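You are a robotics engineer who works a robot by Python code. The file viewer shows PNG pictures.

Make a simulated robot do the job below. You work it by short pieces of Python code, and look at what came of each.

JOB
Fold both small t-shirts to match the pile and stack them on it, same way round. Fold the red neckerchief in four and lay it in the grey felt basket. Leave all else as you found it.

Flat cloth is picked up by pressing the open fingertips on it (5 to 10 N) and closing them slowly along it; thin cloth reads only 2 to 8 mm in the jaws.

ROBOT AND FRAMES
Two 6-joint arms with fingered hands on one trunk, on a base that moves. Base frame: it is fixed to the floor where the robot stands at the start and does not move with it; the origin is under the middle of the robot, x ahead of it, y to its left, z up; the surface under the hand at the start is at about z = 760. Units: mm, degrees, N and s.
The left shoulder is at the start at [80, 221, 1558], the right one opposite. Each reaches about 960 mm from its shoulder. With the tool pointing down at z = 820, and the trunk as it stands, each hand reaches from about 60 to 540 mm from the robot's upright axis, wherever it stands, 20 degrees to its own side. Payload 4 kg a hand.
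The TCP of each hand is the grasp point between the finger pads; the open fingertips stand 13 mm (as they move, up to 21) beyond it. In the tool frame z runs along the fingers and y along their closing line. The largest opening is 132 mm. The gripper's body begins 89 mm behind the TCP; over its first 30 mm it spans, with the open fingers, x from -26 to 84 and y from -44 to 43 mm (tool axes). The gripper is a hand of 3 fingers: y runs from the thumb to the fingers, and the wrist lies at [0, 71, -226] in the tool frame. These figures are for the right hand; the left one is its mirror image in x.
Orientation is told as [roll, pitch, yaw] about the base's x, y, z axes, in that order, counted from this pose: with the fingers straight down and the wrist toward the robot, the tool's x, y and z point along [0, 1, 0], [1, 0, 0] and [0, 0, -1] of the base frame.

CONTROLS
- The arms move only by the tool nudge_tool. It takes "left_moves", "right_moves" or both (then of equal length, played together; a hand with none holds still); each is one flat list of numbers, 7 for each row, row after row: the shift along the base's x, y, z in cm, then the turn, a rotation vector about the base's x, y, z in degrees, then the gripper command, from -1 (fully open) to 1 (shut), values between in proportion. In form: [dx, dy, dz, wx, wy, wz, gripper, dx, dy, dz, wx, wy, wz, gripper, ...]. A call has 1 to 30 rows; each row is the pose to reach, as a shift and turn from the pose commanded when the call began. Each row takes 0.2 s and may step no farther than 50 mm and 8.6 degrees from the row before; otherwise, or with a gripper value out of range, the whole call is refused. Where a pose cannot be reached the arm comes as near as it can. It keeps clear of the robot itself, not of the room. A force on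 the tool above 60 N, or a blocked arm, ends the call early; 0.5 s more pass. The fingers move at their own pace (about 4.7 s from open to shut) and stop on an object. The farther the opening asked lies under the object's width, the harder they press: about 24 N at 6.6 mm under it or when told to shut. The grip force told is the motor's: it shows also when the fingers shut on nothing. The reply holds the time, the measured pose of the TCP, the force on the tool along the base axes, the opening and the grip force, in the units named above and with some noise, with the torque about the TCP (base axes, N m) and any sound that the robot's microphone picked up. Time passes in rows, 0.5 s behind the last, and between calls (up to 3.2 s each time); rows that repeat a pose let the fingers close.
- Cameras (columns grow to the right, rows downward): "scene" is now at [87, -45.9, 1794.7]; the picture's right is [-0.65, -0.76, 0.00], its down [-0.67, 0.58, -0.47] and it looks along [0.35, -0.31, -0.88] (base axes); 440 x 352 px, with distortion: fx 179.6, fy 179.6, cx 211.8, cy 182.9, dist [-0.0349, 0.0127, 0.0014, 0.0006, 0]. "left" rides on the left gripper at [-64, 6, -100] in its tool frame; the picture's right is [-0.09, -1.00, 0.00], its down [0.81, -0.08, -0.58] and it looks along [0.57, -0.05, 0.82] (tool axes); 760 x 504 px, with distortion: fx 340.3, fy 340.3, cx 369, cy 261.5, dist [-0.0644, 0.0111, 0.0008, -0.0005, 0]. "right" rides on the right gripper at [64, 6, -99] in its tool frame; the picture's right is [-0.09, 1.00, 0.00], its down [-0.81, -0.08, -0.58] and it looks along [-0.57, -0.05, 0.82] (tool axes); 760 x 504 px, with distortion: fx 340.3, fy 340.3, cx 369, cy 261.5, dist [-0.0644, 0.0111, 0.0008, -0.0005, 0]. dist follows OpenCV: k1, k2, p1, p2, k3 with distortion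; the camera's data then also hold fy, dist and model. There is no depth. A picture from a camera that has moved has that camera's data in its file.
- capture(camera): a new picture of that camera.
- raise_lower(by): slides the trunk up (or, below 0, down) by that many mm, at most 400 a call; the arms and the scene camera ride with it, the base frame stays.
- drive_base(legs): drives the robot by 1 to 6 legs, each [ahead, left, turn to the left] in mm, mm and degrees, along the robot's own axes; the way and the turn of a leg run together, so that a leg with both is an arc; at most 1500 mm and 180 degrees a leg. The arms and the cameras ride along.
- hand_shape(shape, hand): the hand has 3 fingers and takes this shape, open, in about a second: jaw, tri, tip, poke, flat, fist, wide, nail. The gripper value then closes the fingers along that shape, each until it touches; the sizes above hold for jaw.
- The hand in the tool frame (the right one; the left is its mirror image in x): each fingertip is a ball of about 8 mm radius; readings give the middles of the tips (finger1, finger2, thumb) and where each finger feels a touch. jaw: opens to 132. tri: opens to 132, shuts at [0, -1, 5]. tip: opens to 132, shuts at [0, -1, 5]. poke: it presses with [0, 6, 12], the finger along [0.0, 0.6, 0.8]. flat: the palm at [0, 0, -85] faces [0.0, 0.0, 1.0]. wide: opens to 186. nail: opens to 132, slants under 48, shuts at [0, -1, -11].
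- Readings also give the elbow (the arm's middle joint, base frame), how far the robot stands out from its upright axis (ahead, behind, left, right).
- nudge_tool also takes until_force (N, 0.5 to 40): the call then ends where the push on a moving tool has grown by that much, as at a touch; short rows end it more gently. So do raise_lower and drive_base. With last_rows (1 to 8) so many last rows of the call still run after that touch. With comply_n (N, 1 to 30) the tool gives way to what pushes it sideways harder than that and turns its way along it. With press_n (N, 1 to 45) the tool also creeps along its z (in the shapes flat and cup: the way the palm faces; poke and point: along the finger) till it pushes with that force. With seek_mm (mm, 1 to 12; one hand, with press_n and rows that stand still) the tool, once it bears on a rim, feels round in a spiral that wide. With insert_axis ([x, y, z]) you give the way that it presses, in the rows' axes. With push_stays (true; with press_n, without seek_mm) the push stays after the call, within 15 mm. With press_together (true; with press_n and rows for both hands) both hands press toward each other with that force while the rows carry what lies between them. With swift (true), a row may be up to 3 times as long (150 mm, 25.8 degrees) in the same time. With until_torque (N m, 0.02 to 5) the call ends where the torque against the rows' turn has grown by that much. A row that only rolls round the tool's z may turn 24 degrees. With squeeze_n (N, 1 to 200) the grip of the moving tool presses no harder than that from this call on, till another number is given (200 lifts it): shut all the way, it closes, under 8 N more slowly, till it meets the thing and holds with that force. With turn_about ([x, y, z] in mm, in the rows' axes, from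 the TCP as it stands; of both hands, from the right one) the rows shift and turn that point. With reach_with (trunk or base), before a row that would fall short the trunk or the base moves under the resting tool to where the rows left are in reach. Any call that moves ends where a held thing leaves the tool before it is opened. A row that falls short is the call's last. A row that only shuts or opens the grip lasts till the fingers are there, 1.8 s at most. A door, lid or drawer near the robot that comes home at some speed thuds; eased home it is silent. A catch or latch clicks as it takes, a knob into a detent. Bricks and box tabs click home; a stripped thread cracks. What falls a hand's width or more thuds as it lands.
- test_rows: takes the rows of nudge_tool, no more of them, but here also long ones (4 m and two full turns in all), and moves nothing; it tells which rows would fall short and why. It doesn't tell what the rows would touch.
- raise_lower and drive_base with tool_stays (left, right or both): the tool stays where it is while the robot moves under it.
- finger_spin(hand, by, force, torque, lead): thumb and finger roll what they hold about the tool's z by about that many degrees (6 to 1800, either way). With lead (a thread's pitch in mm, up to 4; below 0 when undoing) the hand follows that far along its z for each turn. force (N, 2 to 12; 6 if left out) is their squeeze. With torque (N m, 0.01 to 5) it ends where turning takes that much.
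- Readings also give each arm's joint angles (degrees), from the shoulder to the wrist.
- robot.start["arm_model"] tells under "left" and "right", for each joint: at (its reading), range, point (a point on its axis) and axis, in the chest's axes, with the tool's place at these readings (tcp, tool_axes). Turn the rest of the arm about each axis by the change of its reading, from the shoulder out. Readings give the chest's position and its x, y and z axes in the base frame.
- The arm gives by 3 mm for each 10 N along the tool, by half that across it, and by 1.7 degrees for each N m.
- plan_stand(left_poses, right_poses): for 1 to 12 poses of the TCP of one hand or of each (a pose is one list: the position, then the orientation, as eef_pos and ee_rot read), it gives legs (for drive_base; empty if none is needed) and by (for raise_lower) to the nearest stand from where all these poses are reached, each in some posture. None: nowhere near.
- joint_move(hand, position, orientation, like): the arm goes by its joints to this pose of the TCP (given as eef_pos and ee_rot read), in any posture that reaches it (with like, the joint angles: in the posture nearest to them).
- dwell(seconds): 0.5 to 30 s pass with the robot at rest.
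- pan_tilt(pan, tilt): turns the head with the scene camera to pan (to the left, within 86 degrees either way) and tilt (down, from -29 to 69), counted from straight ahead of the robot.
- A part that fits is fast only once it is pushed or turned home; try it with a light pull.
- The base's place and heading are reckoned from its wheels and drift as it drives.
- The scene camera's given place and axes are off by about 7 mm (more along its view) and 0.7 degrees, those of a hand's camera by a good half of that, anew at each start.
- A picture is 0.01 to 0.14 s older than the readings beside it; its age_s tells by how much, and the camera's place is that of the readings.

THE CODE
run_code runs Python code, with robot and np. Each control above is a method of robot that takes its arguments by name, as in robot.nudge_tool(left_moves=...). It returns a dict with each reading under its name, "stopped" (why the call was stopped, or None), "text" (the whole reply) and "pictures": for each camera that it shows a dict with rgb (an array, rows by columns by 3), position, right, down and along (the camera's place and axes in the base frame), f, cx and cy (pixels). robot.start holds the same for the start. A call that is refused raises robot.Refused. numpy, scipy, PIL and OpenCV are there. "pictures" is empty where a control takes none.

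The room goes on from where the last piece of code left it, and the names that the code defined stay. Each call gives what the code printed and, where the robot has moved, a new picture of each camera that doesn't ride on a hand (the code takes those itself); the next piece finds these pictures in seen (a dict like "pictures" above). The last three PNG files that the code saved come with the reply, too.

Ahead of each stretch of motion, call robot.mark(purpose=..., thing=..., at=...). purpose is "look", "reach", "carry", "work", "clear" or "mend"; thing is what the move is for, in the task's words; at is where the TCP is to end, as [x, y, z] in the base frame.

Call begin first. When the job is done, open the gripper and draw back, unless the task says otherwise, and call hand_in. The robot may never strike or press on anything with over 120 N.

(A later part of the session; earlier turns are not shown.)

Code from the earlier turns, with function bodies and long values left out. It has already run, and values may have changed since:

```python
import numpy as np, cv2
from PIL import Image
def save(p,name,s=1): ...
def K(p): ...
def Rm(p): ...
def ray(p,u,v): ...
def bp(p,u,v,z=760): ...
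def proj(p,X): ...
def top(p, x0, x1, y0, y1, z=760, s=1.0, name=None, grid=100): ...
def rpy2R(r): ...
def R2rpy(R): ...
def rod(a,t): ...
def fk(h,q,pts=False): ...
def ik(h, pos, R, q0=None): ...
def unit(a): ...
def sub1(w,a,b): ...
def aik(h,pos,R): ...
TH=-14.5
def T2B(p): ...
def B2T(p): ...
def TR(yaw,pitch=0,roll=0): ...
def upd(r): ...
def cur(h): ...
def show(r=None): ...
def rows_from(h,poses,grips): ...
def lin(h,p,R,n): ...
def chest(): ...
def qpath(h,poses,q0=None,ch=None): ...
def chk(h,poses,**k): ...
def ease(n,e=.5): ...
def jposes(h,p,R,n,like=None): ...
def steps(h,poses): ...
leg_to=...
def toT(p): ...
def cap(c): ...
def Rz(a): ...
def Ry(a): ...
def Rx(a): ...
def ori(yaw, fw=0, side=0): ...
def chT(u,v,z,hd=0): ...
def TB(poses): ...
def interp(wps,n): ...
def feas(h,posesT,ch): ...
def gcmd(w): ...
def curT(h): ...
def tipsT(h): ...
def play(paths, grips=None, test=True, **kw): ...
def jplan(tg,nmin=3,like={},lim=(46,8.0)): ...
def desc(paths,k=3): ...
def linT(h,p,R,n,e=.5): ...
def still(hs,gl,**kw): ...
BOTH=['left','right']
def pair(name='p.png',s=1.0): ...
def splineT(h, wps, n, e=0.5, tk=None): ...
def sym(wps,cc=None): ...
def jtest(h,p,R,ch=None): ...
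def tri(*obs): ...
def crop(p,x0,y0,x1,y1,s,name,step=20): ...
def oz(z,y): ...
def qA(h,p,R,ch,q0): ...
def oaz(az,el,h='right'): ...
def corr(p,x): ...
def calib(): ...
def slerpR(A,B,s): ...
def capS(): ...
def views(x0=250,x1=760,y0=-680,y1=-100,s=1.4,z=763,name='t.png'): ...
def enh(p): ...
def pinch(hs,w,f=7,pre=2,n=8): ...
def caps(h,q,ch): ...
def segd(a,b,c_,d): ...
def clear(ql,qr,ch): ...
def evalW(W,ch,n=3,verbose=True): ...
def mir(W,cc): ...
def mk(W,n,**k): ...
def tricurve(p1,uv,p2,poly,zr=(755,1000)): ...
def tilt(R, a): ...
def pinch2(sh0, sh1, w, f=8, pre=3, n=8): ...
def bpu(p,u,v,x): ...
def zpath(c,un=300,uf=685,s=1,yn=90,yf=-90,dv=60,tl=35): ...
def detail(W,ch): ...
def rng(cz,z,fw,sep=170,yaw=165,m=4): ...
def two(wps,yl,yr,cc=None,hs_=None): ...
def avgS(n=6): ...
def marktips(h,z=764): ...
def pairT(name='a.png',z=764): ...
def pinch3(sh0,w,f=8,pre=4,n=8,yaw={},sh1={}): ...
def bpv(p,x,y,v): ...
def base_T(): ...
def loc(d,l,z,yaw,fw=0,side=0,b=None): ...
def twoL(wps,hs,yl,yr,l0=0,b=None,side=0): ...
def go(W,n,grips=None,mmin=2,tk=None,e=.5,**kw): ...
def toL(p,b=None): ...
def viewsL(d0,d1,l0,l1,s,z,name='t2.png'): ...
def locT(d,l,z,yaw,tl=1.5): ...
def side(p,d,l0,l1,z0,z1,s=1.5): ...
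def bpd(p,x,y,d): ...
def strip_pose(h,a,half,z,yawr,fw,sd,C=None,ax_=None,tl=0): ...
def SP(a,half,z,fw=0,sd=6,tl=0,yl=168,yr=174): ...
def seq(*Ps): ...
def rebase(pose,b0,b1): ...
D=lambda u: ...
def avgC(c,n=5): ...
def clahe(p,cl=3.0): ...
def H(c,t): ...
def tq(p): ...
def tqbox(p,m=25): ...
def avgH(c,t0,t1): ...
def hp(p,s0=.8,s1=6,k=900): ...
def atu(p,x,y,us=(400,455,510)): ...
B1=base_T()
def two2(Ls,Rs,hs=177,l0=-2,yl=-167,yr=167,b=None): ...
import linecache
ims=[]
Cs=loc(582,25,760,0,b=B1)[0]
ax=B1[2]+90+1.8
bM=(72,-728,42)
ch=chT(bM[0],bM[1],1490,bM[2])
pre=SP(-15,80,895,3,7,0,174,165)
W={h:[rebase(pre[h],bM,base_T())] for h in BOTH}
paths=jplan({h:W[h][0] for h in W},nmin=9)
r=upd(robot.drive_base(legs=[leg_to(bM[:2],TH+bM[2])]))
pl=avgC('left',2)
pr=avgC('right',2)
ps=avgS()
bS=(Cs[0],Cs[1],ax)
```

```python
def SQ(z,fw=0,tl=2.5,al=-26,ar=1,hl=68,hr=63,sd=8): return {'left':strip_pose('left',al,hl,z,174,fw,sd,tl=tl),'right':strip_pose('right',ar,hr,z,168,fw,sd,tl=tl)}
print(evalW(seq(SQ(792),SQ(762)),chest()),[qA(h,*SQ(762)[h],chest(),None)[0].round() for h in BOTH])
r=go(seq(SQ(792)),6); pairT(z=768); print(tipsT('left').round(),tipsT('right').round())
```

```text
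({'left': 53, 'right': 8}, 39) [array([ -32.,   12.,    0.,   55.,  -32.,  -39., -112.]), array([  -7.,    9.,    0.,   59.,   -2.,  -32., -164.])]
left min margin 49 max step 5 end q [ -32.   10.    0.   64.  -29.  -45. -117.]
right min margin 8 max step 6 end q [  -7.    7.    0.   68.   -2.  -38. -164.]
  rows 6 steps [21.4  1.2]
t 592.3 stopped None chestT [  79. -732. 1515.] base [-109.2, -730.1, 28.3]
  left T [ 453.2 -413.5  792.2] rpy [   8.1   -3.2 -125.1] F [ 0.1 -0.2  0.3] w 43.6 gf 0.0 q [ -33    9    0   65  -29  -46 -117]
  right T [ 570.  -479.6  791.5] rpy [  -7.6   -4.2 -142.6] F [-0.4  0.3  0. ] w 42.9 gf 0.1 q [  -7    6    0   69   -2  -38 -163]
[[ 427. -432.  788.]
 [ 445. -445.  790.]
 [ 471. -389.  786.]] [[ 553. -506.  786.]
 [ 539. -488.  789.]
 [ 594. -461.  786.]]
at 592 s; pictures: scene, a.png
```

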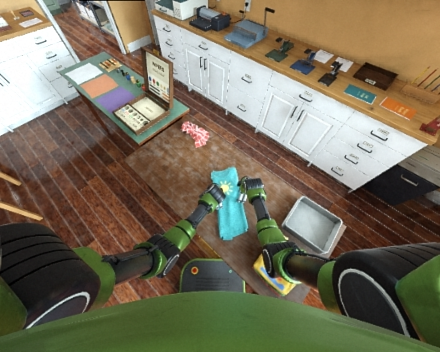

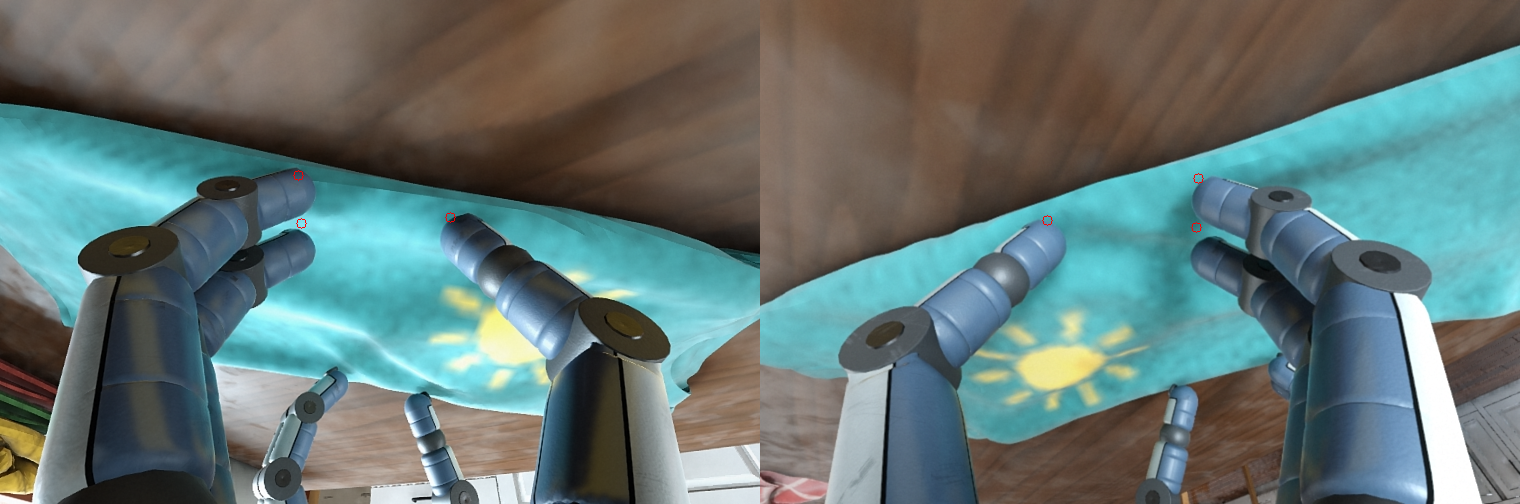

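```python
lv=Rz(ax)@np.array([0,1.,0])
pinch3({'left':-lv*1+[0,0,-4],'right':-lv*1+[0,0,-4]},44,f=9,pre=6)
pair('a.png')
```

```text
t 598.0 stopped None chestT [  77. -734. 1515.] base [-109.2, -730.1, 28.3]
  left T [ 456.4 -416.4  773.7] rpy [   8.2   -3.2 -125.1] F [-0.2 -0.8  8.5] w 10.2 gf 23.8 q [ -33   11    0   59  -31  -42 -114]
  right T [ 569.  -478.4  775.8] rpy [  -7.6   -4.1 -142.6] F [-1.2 -0.8  7.9] w 11.9 gf 24.2 q [  -7    8    0   64   -3  -35 -163]
left [[-12.5, 7.5, 2.2], [12.3, 9.5, 2.9], [0.3, -4.9, 0.0]]
right [[11.9, 10.9, 3.2], [-12.3, 9.0, 3.7], [-0.4, -9.0, 0.5]]
at 598 s; pictures: scene, a.png
```

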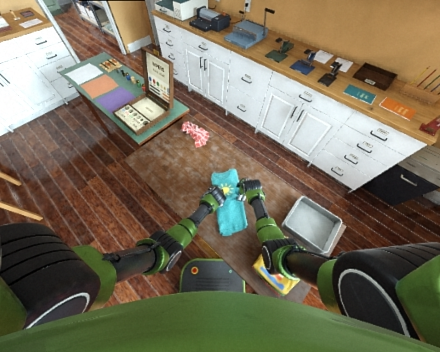

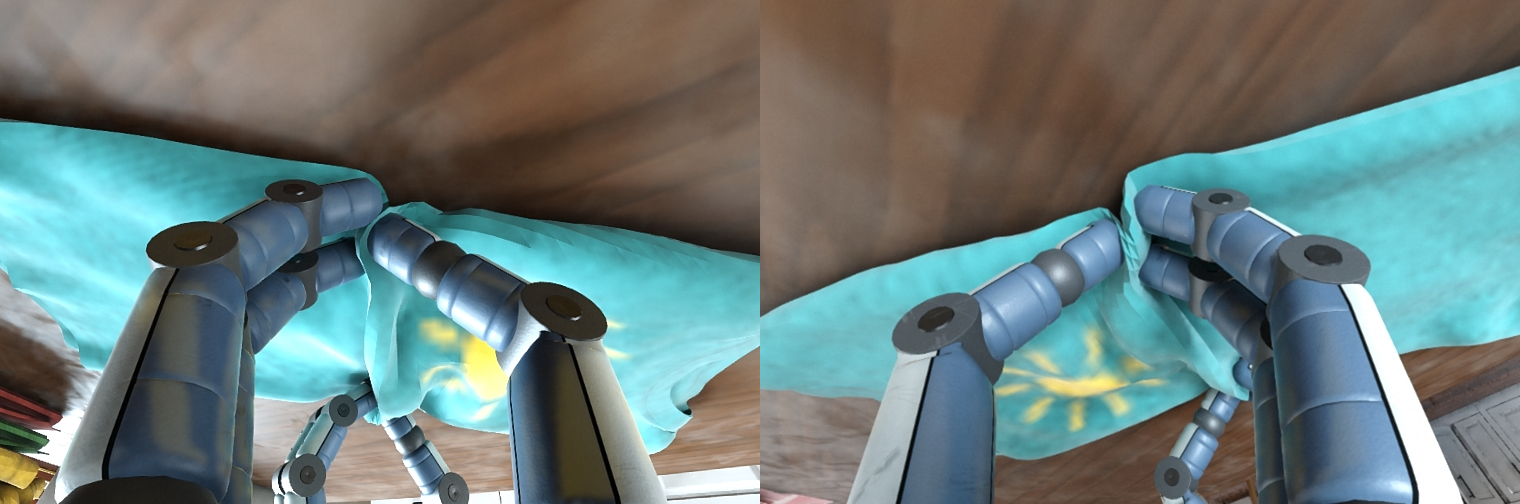

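```python
WL=twoL([(560,1065,20)],65,-171,169,side=9)
W={h:[SQ(860,2,0,-23,-2,68,62)[h],SQ(965,10,0,-10,0,67,63,9)[h],WL[h][0]] for h in BOTH}
print(evalW(W,chest()))
bP=(-60,-862,0); ch=chT(bP[0],bP[1],1515,0)
print(evalW(twoL([(625,1050,22),(560,1000,28),(460,910,40),(393,857,47),(345,900,42)],65,-171,169,side=9,b=bP),ch))
robot.mark(purpose='work',thing='turquoise t-shirt (lift by the middle to fold it in half)',at=T2B(WL['right'][0][0]).tolist())
r=go(W,15)
Image.fromarray(np.hstack([clahe(avgC(h,2),2)['rgb'] for h in BOTH])).save('a.png'); ps=avgS(); crop(clahe(ps,2),160,120,280,230,8,'s.png');
```

```text
({'left': 31, 'right': 9}, 15)
({'left': 31, 'right': 33}, 10)
left min margin 31 max step 6 end q [ -22.    1.    0.  114.  -23.  -60. -141.]
right min margin 9 max step 6 end q [ -22.    1.    0.  115.  -24.  -61. -140.]
  rows 15 steps [27.7  2.2]
t 601.6 stopped None chestT [  78. -732. 1515.] base [-109.2, -730.1, 28.3]
  left T [ 442.6 -306.1 1061.5] rpy [  12.4   17.9 -125. ] F [ 0.2 -1.4 -1.9] w 8.9 gf 23.7 q [ -22    0    0  115  -23  -60 -142]
  right T [ 531.4 -400.7 1062.1] rpy [ -13.3   17.5 -151.8] F [ 0.6 -1.8 -1.2] w 10.9 gf 24.1 q [ -22    0    0  115  -25  -61 -139]
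at 604 s; pictures: scene, a.png, s.png
```

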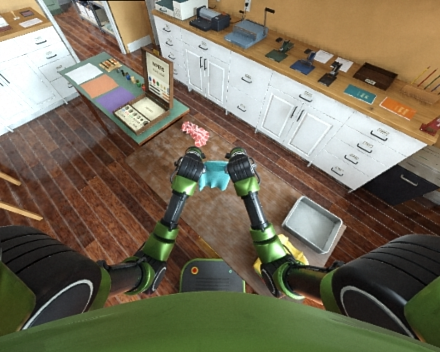

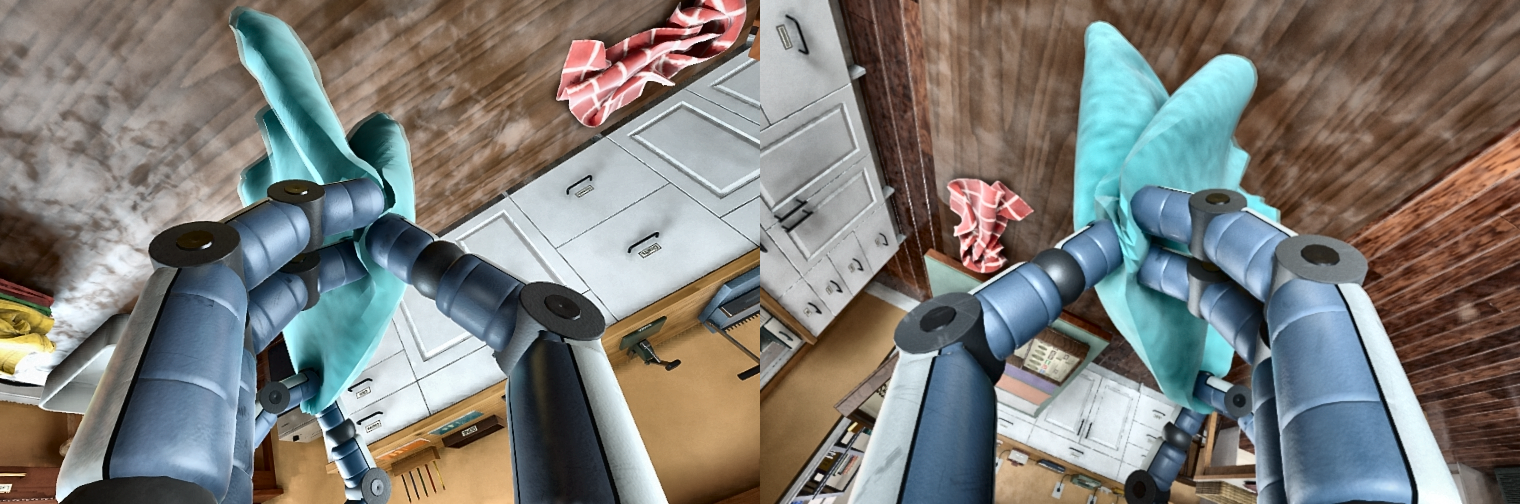

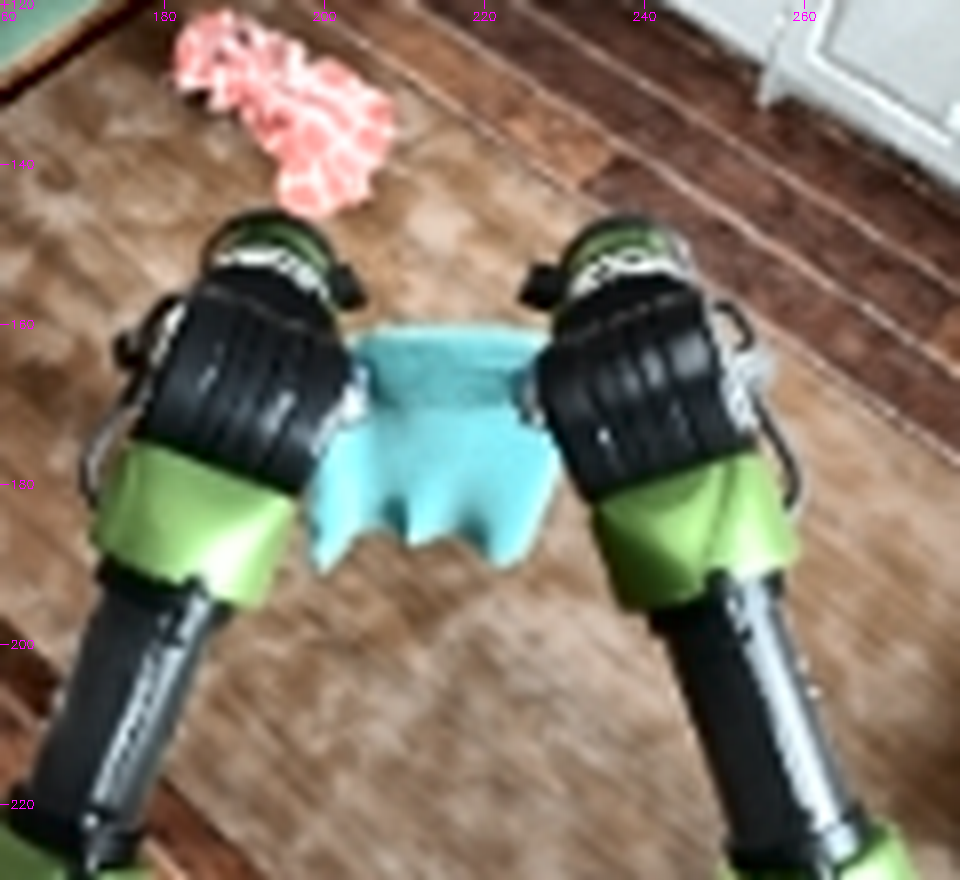

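```python
robot.mark(purpose='carry',thing='turquoise t-shirt (to the pile)',at=T2B([333,-922,857]).tolist())
r=upd(robot.drive_base(legs=[leg_to(bP[:2],TH)])); show(r); print(base_T())
pl=avgC('left',3); pr=avgC('right',3); ps=avgS()
Image.fromarray(np.hstack([clahe(pl,2)['rgb'],clahe(pr,2)['rgb']])).save('a.png')
Image.fromarray(np.hstack([top(clahe(p,2),270,640,-1010,-700,z=820,s=1.9,grid=50) for p in [pl,ps,pr]])).save('b.png')
crop(clahe(ps,2),175,150,255,235,12,'s.png',step=10);
```

```text
t 606.5 stopped None chestT [ -59. -865. 1515.] base [-279.2, -821.1, -13.8]
  left T [ 497.6 -793.3 1061.5] rpy [  12.3   18.  -167.1] F [-0.8 -1.2 -1.6] w 8.9 gf 24.4 q [ -22    0    0  115  -23  -60 -142]
  right T [ 499.4 -923.4 1062.1] rpy [-13.4  17.5 166.1] F [-1.4 -1.5 -1.4] w 10.6 gf 24.4 q [ -22    0    0  115  -24  -61 -139]
(np.float64(-64.71979986446583), np.float64(-864.8521246464643), 0.6999999999999993)
at 609 s; pictures: scene, a.png, b.png, s.png
```

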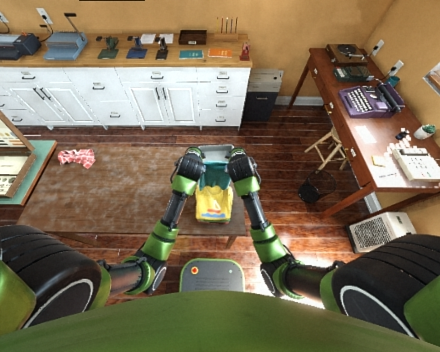

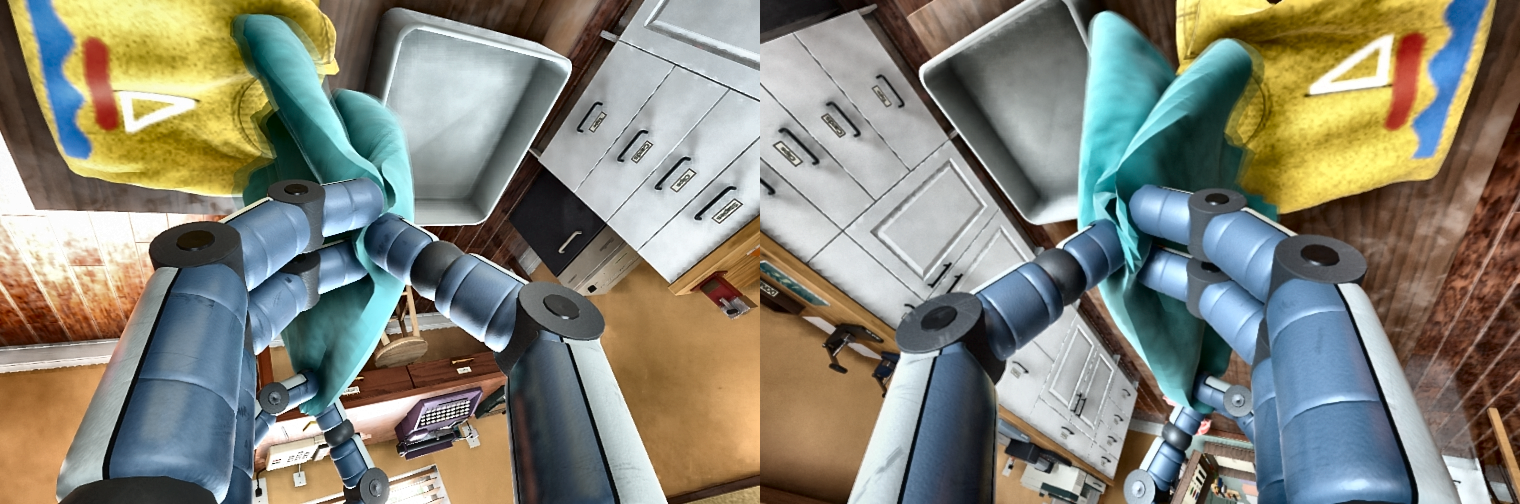

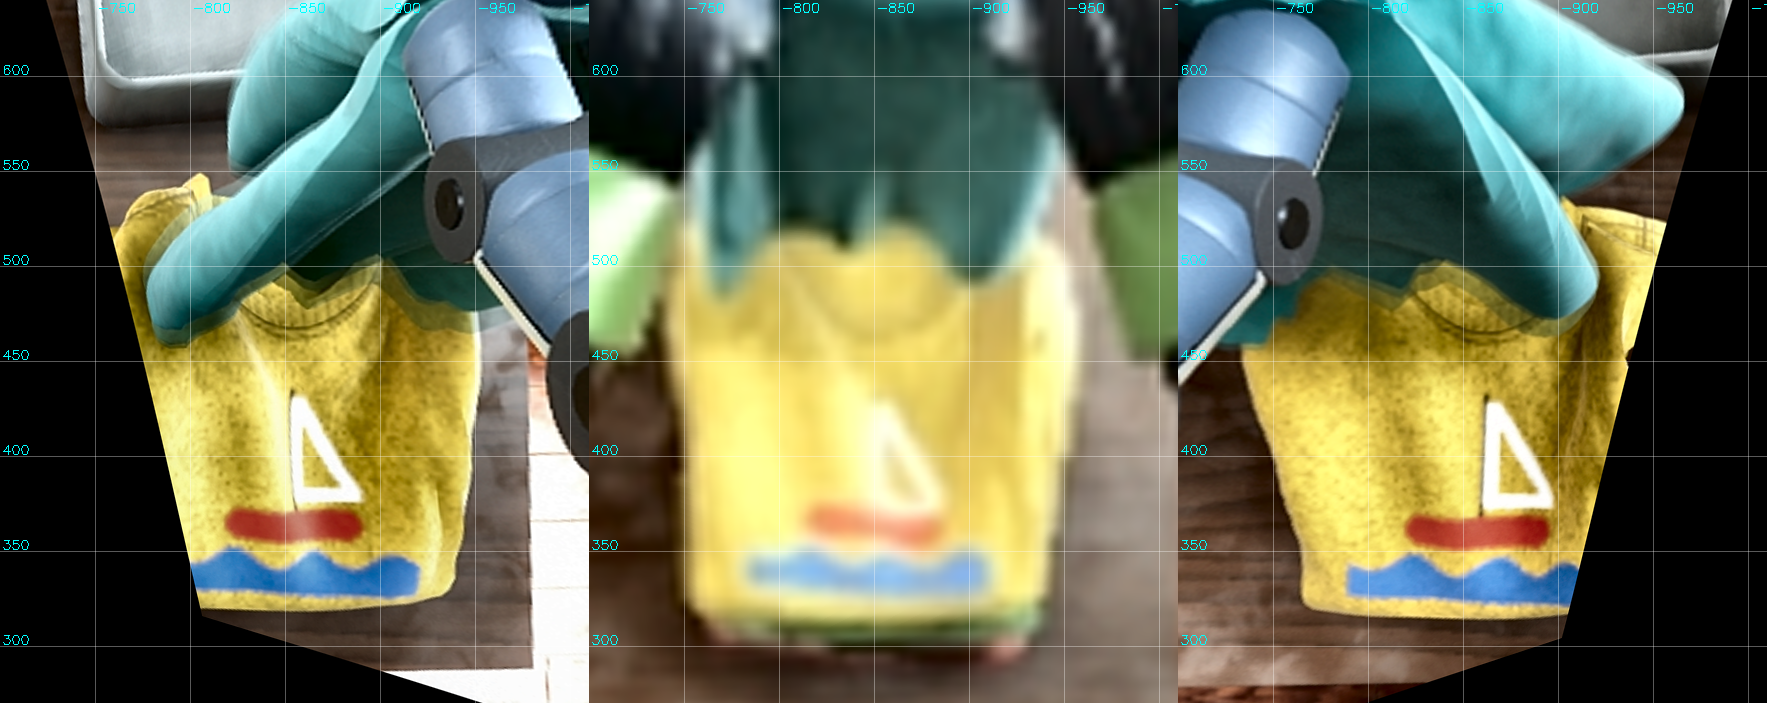

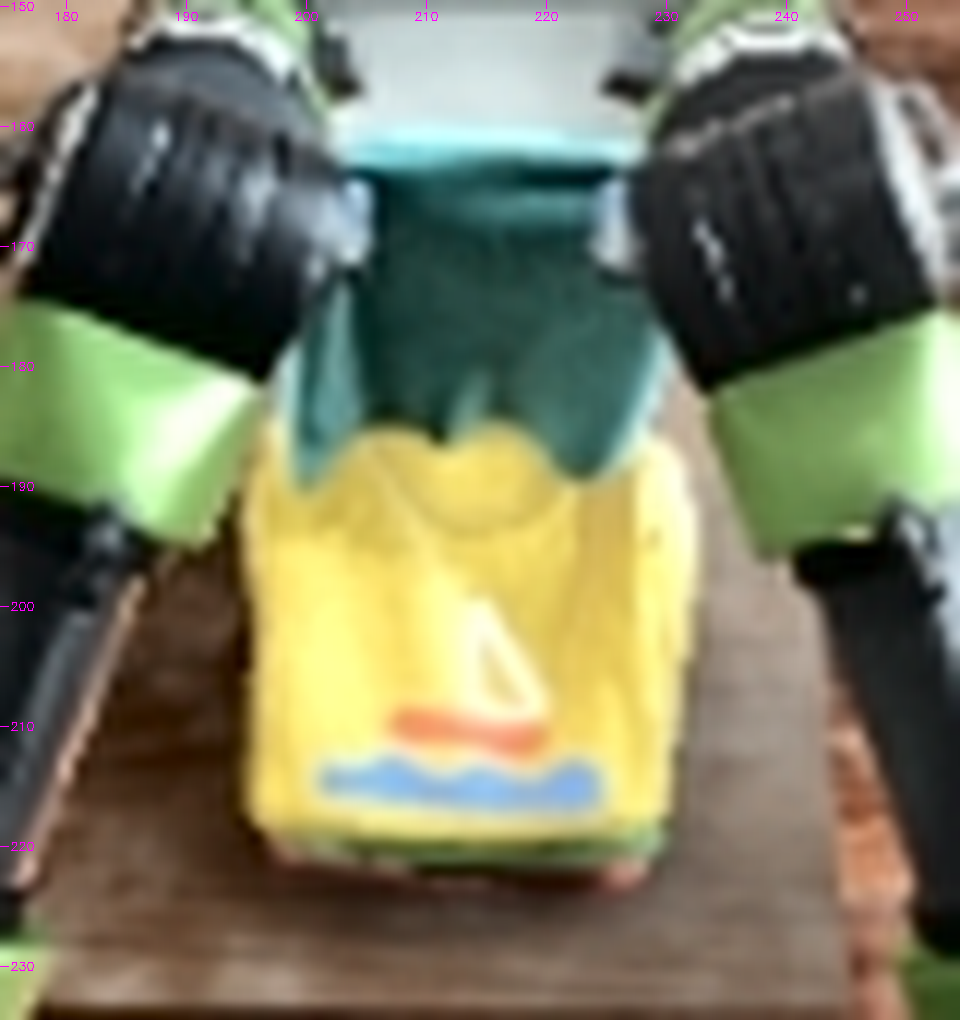

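```python
b=base_T(); D=lambda u:u-b[0]; l0=-852-(b[1]+480*np.sin(np.radians(b[2])))
W=twoL([(D(545),1052,26),(D(552),1020,35),(D(508),1001,42),(D(442),944,46)],65,-171,169,l0=l0,side=9)
print(evalW(W,chest()),[w[0].round() for w in W['left']])
robot.mark(purpose='carry',thing='turquoise t-shirt (lay it on the pile)',at=T2B([333,-917,850]).tolist())
r=go(W,14)
pl=avgC('left',2); pr=avgC('right',2); ps=avgS()
Image.fromarray(np.hstack([clahe(pl,2)['rgb'],clahe(pr,2)['rgb']])).save('a.png'); top(clahe(ps,2),250,750,-1080,-630,z=825,s=1.7,grid=50,name='b.png');
```

```text
({'left': 34, 'right': 38}, 11) [array([ 544., -785., 1052.]), array([ 551., -785., 1020.]), array([ 507., -786., 1001.]), array([ 441., -787.,  944.])]
left min margin 30 max step 10 end q [-34. -17.   0.  97. -94. -39. -66.]
right min margin 33 max step 9 end q [-36. -16.   0.  96. -92. -43. -66.]
  rows 14 steps [21.9  3.7]
t 612.9 stopped None chestT [ -60. -864. 1515.] base [-279.2, -821.1, -13.8]
  left T [ 441.5 -786.6  943.9] rpy [  21.1   42.6 -158.4] F [-0.7 -1.5 -2.3] w 8.9 gf 23.8 q [-34 -17   0  98 -94 -39 -66]
  right T [ 442.7 -915.9  944. ] rpy [-22.8  42.  157.3] F [-1.6 -3.4 -0.7] w 10.6 gf 24.0 q [-37 -16   0  97 -92 -43 -66]
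at 614 s; pictures: scene, a.png, b.png
```

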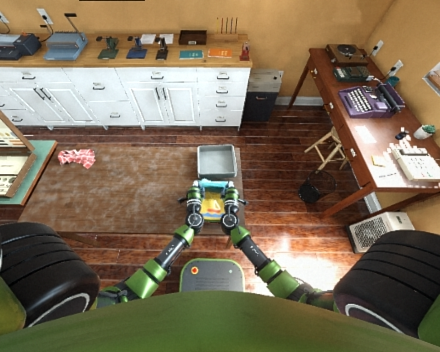

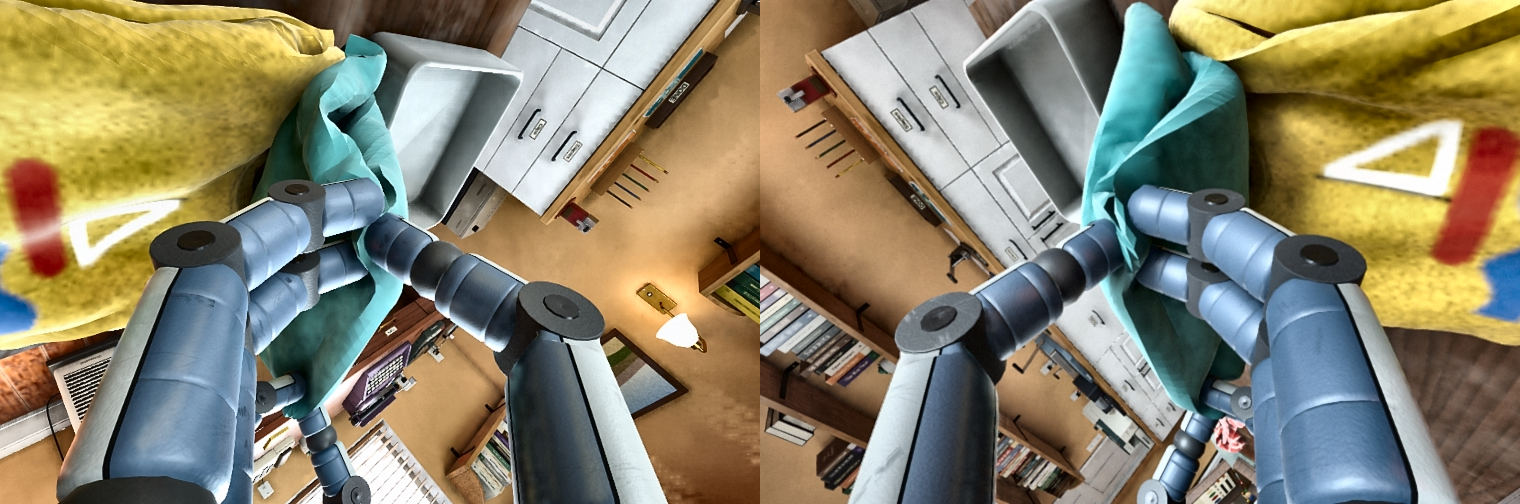

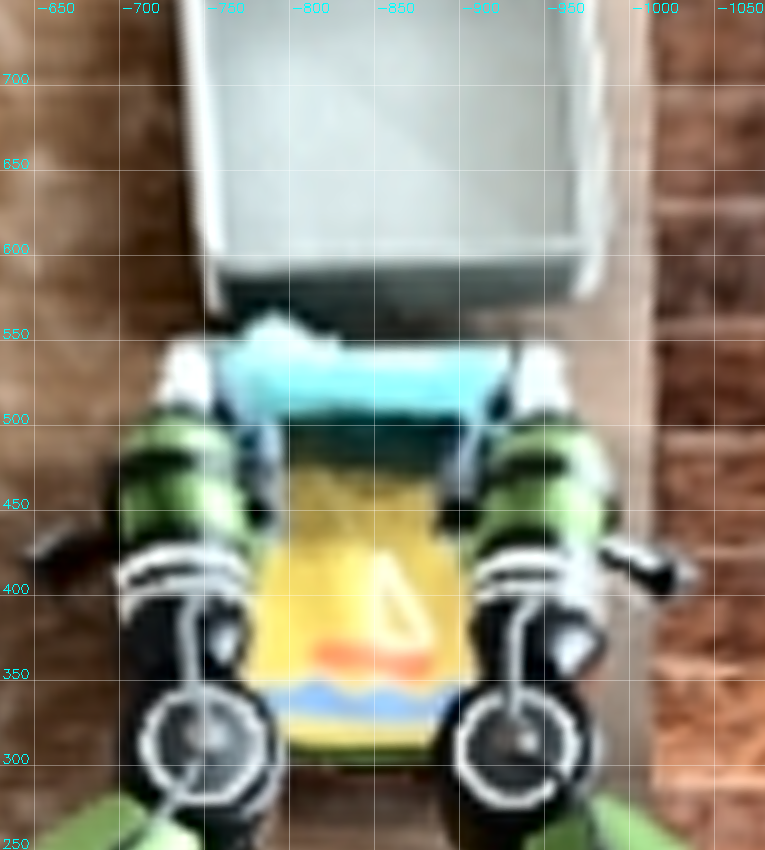

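```python
W=twoL([(D(385),893,47),(D(335),851,47)],65,-171,169,l0=l0,side=9)
r=go(W,9)
pl=avgC('left',2); pr=avgC('right',2); ps=avgS()
Image.fromarray(np.hstack([clahe(pl,2)['rgb'],clahe(pr,2)['rgb']])).save('a.png'); top(clahe(ps,2),250,750,-1080,-630,z=835,s=1.7,grid=50,name='b.png');
```

```text
left min margin 45 max step 3 end q [ -54.  -21.    0.   83. -102.  -61.  -44.]
right min margin 46 max step 3 end q [-56. -20.   0.  82. -99. -64. -44.]
  rows 9 steps [19.7  0.3]
t 616.0 stopped None chestT [ -60. -864. 1515.] base [-279.2, -821.1, -13.8]
  left T [ 333.8 -788.1  850.8] rpy [  21.7   43.8 -157.5] F [-0.3 -1.9 -2.3] w 8.6 gf 23.8 q [ -55  -22    0   83 -102  -62  -44]
  right T [ 335.6 -918.9  850.8] rpy [-23.2  42.7 156.5] F [-1.1 -2.5 -0.8] w 10.6 gf 23.8 q [-57 -20   0  82 -99 -65 -44]
at 617 s; pictures: scene, a.png, b.png
```

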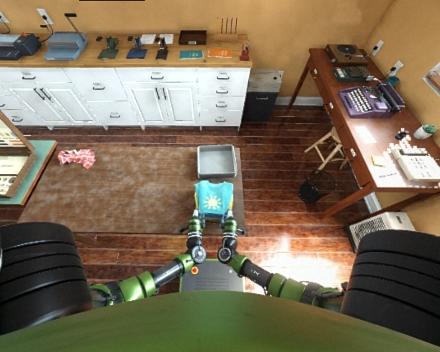

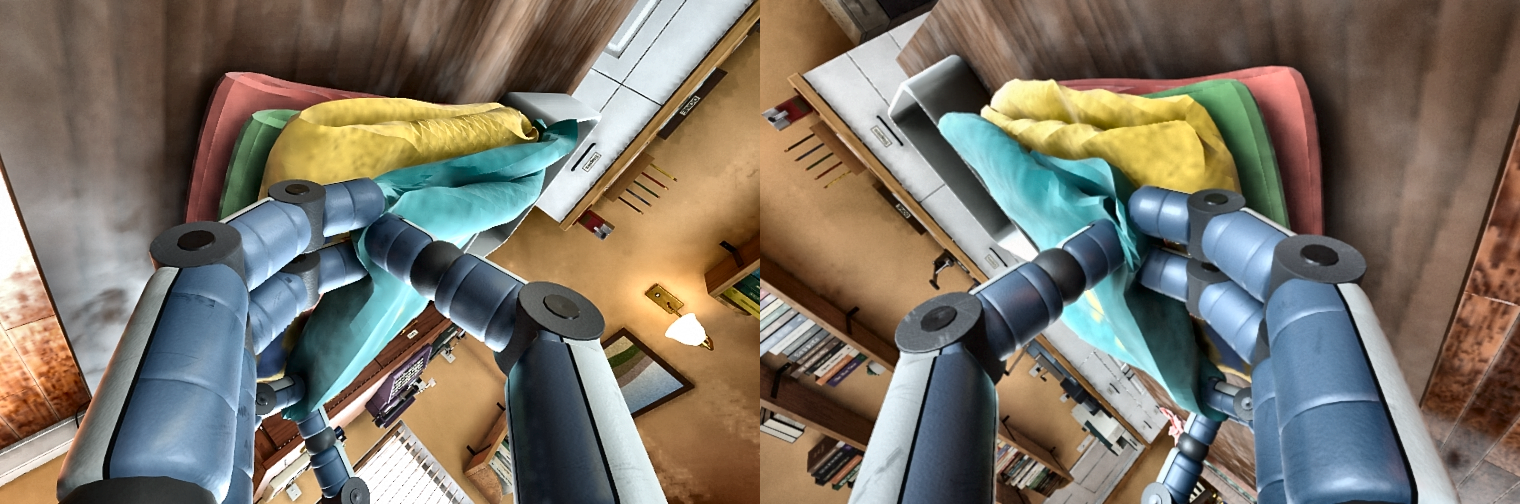

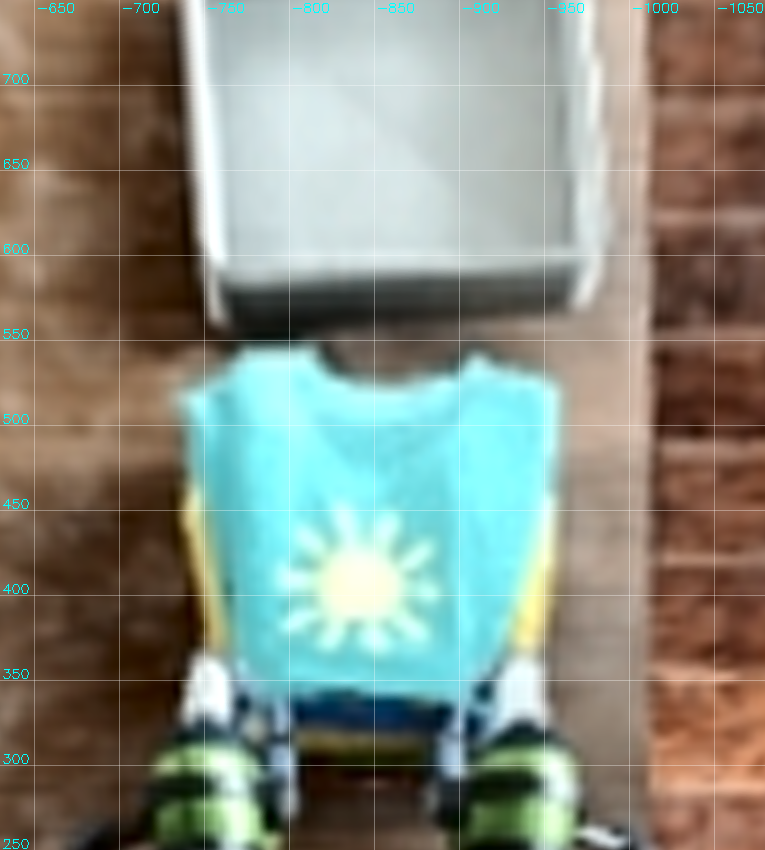

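```python
robot.mark(purpose='clear',thing='turquoise t-shirt (let go on the pile)',at=T2B([295,-945,925]).tolist())
W=twoL([(D(331),854,47)]*3+[(D(314),867,46),(D(297),888,43),(D(290),912,40)],[65,65,65,68,75,85],-171,169,l0=l0,side=9)
print(evalW(W,chest()))
r=play({h:TB(W[h]) for h in W},{h:[gcmd(x) for x in [18,27,34,40,44,44]] for h in BOTH}); show(r)
pl=avgC('left',2); pr=avgC('right',2); ps=avgS()
Image.fromarray(np.hstack([clahe(pl,2)['rgb'],clahe(pr,2)['rgb']])).save('a.png'); top(clahe(ps,2),250,650,-1050,-650,z=835,s=2.2,grid=50,name='b.png');
```

```text
({'left': 33, 'right': 35}, 10)
t 620.3 stopped None chestT [ -61. -864. 1515.] base [-279.2, -821.1, -13.8]
  left T [ 288.5 -768.4  912.3] rpy [  18.3   36.8 -160.7] F [-0.8 -1.1 -2.8] w 43.6 gf 0.0 q [-59 -33   0 106 -86 -62 -61]
  right T [ 290.7 -937.8  912.2] rpy [-20.   36.3 159.7] F [-1.6 -3.2 -1.4] w 42.9 gf 0.0 q [-62 -31   0 105 -85 -66 -61]
at 620 s; pictures: scene, a.png, b.png
```

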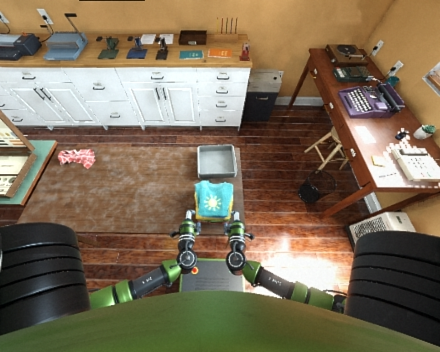

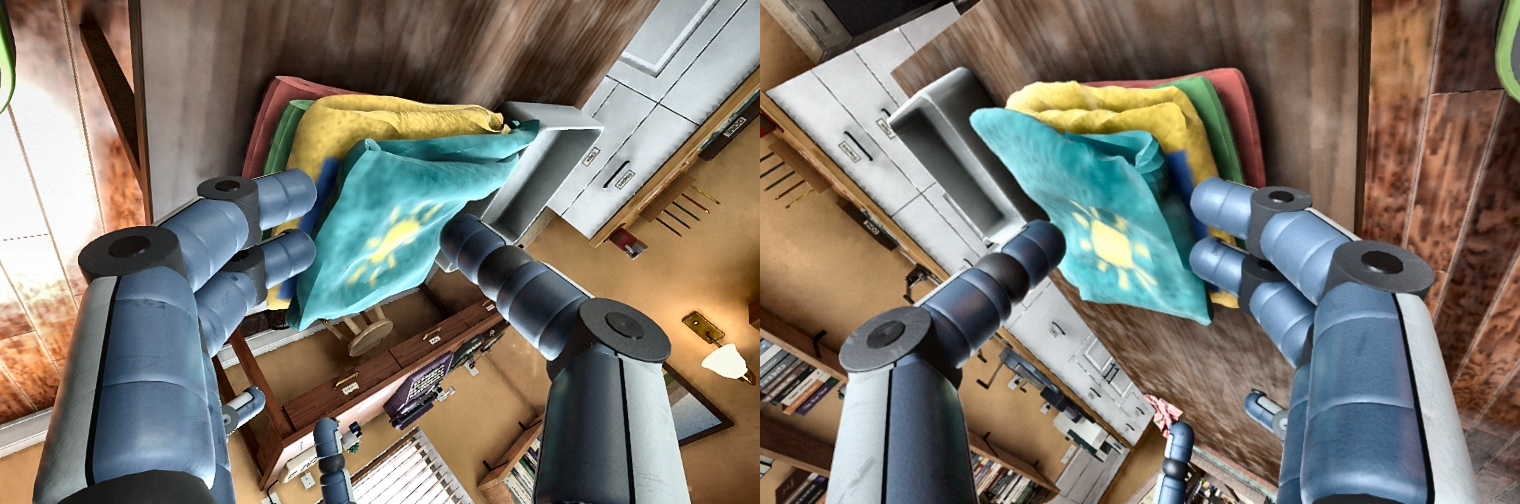

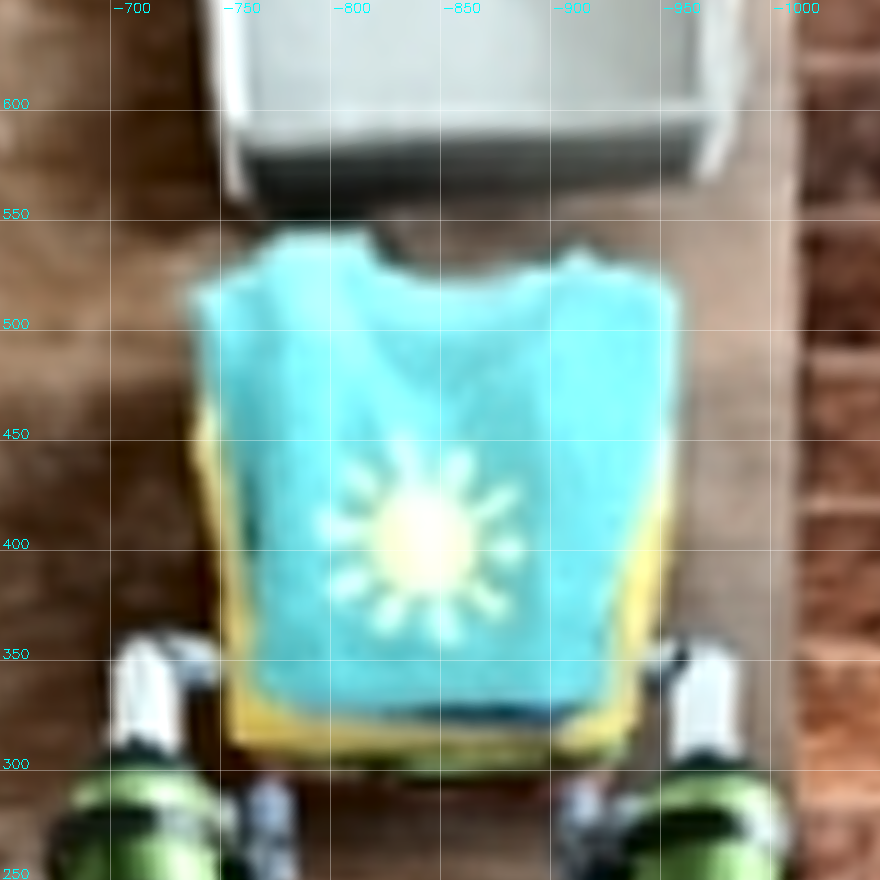

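```python
pl=avgC('left',4); pr=avgC('right',4); ps=avgS(10)
crop(clahe(pl,2),240,60,580,230,5,'a.png'); crop(clahe(pr,2),190,50,530,220,5,'b.png'); crop(clahe(ps,2),186,172,244,228,16,'s.png',step=5)
print(pl['position'].round(),pr['position'].round(),ps['position'].round())
```

```text
[ 211. -699.  968.] [  213. -1011.   966.] [  36. -855. 1756.]
at 620 s; pictures: a.png, b.png, s.png
```

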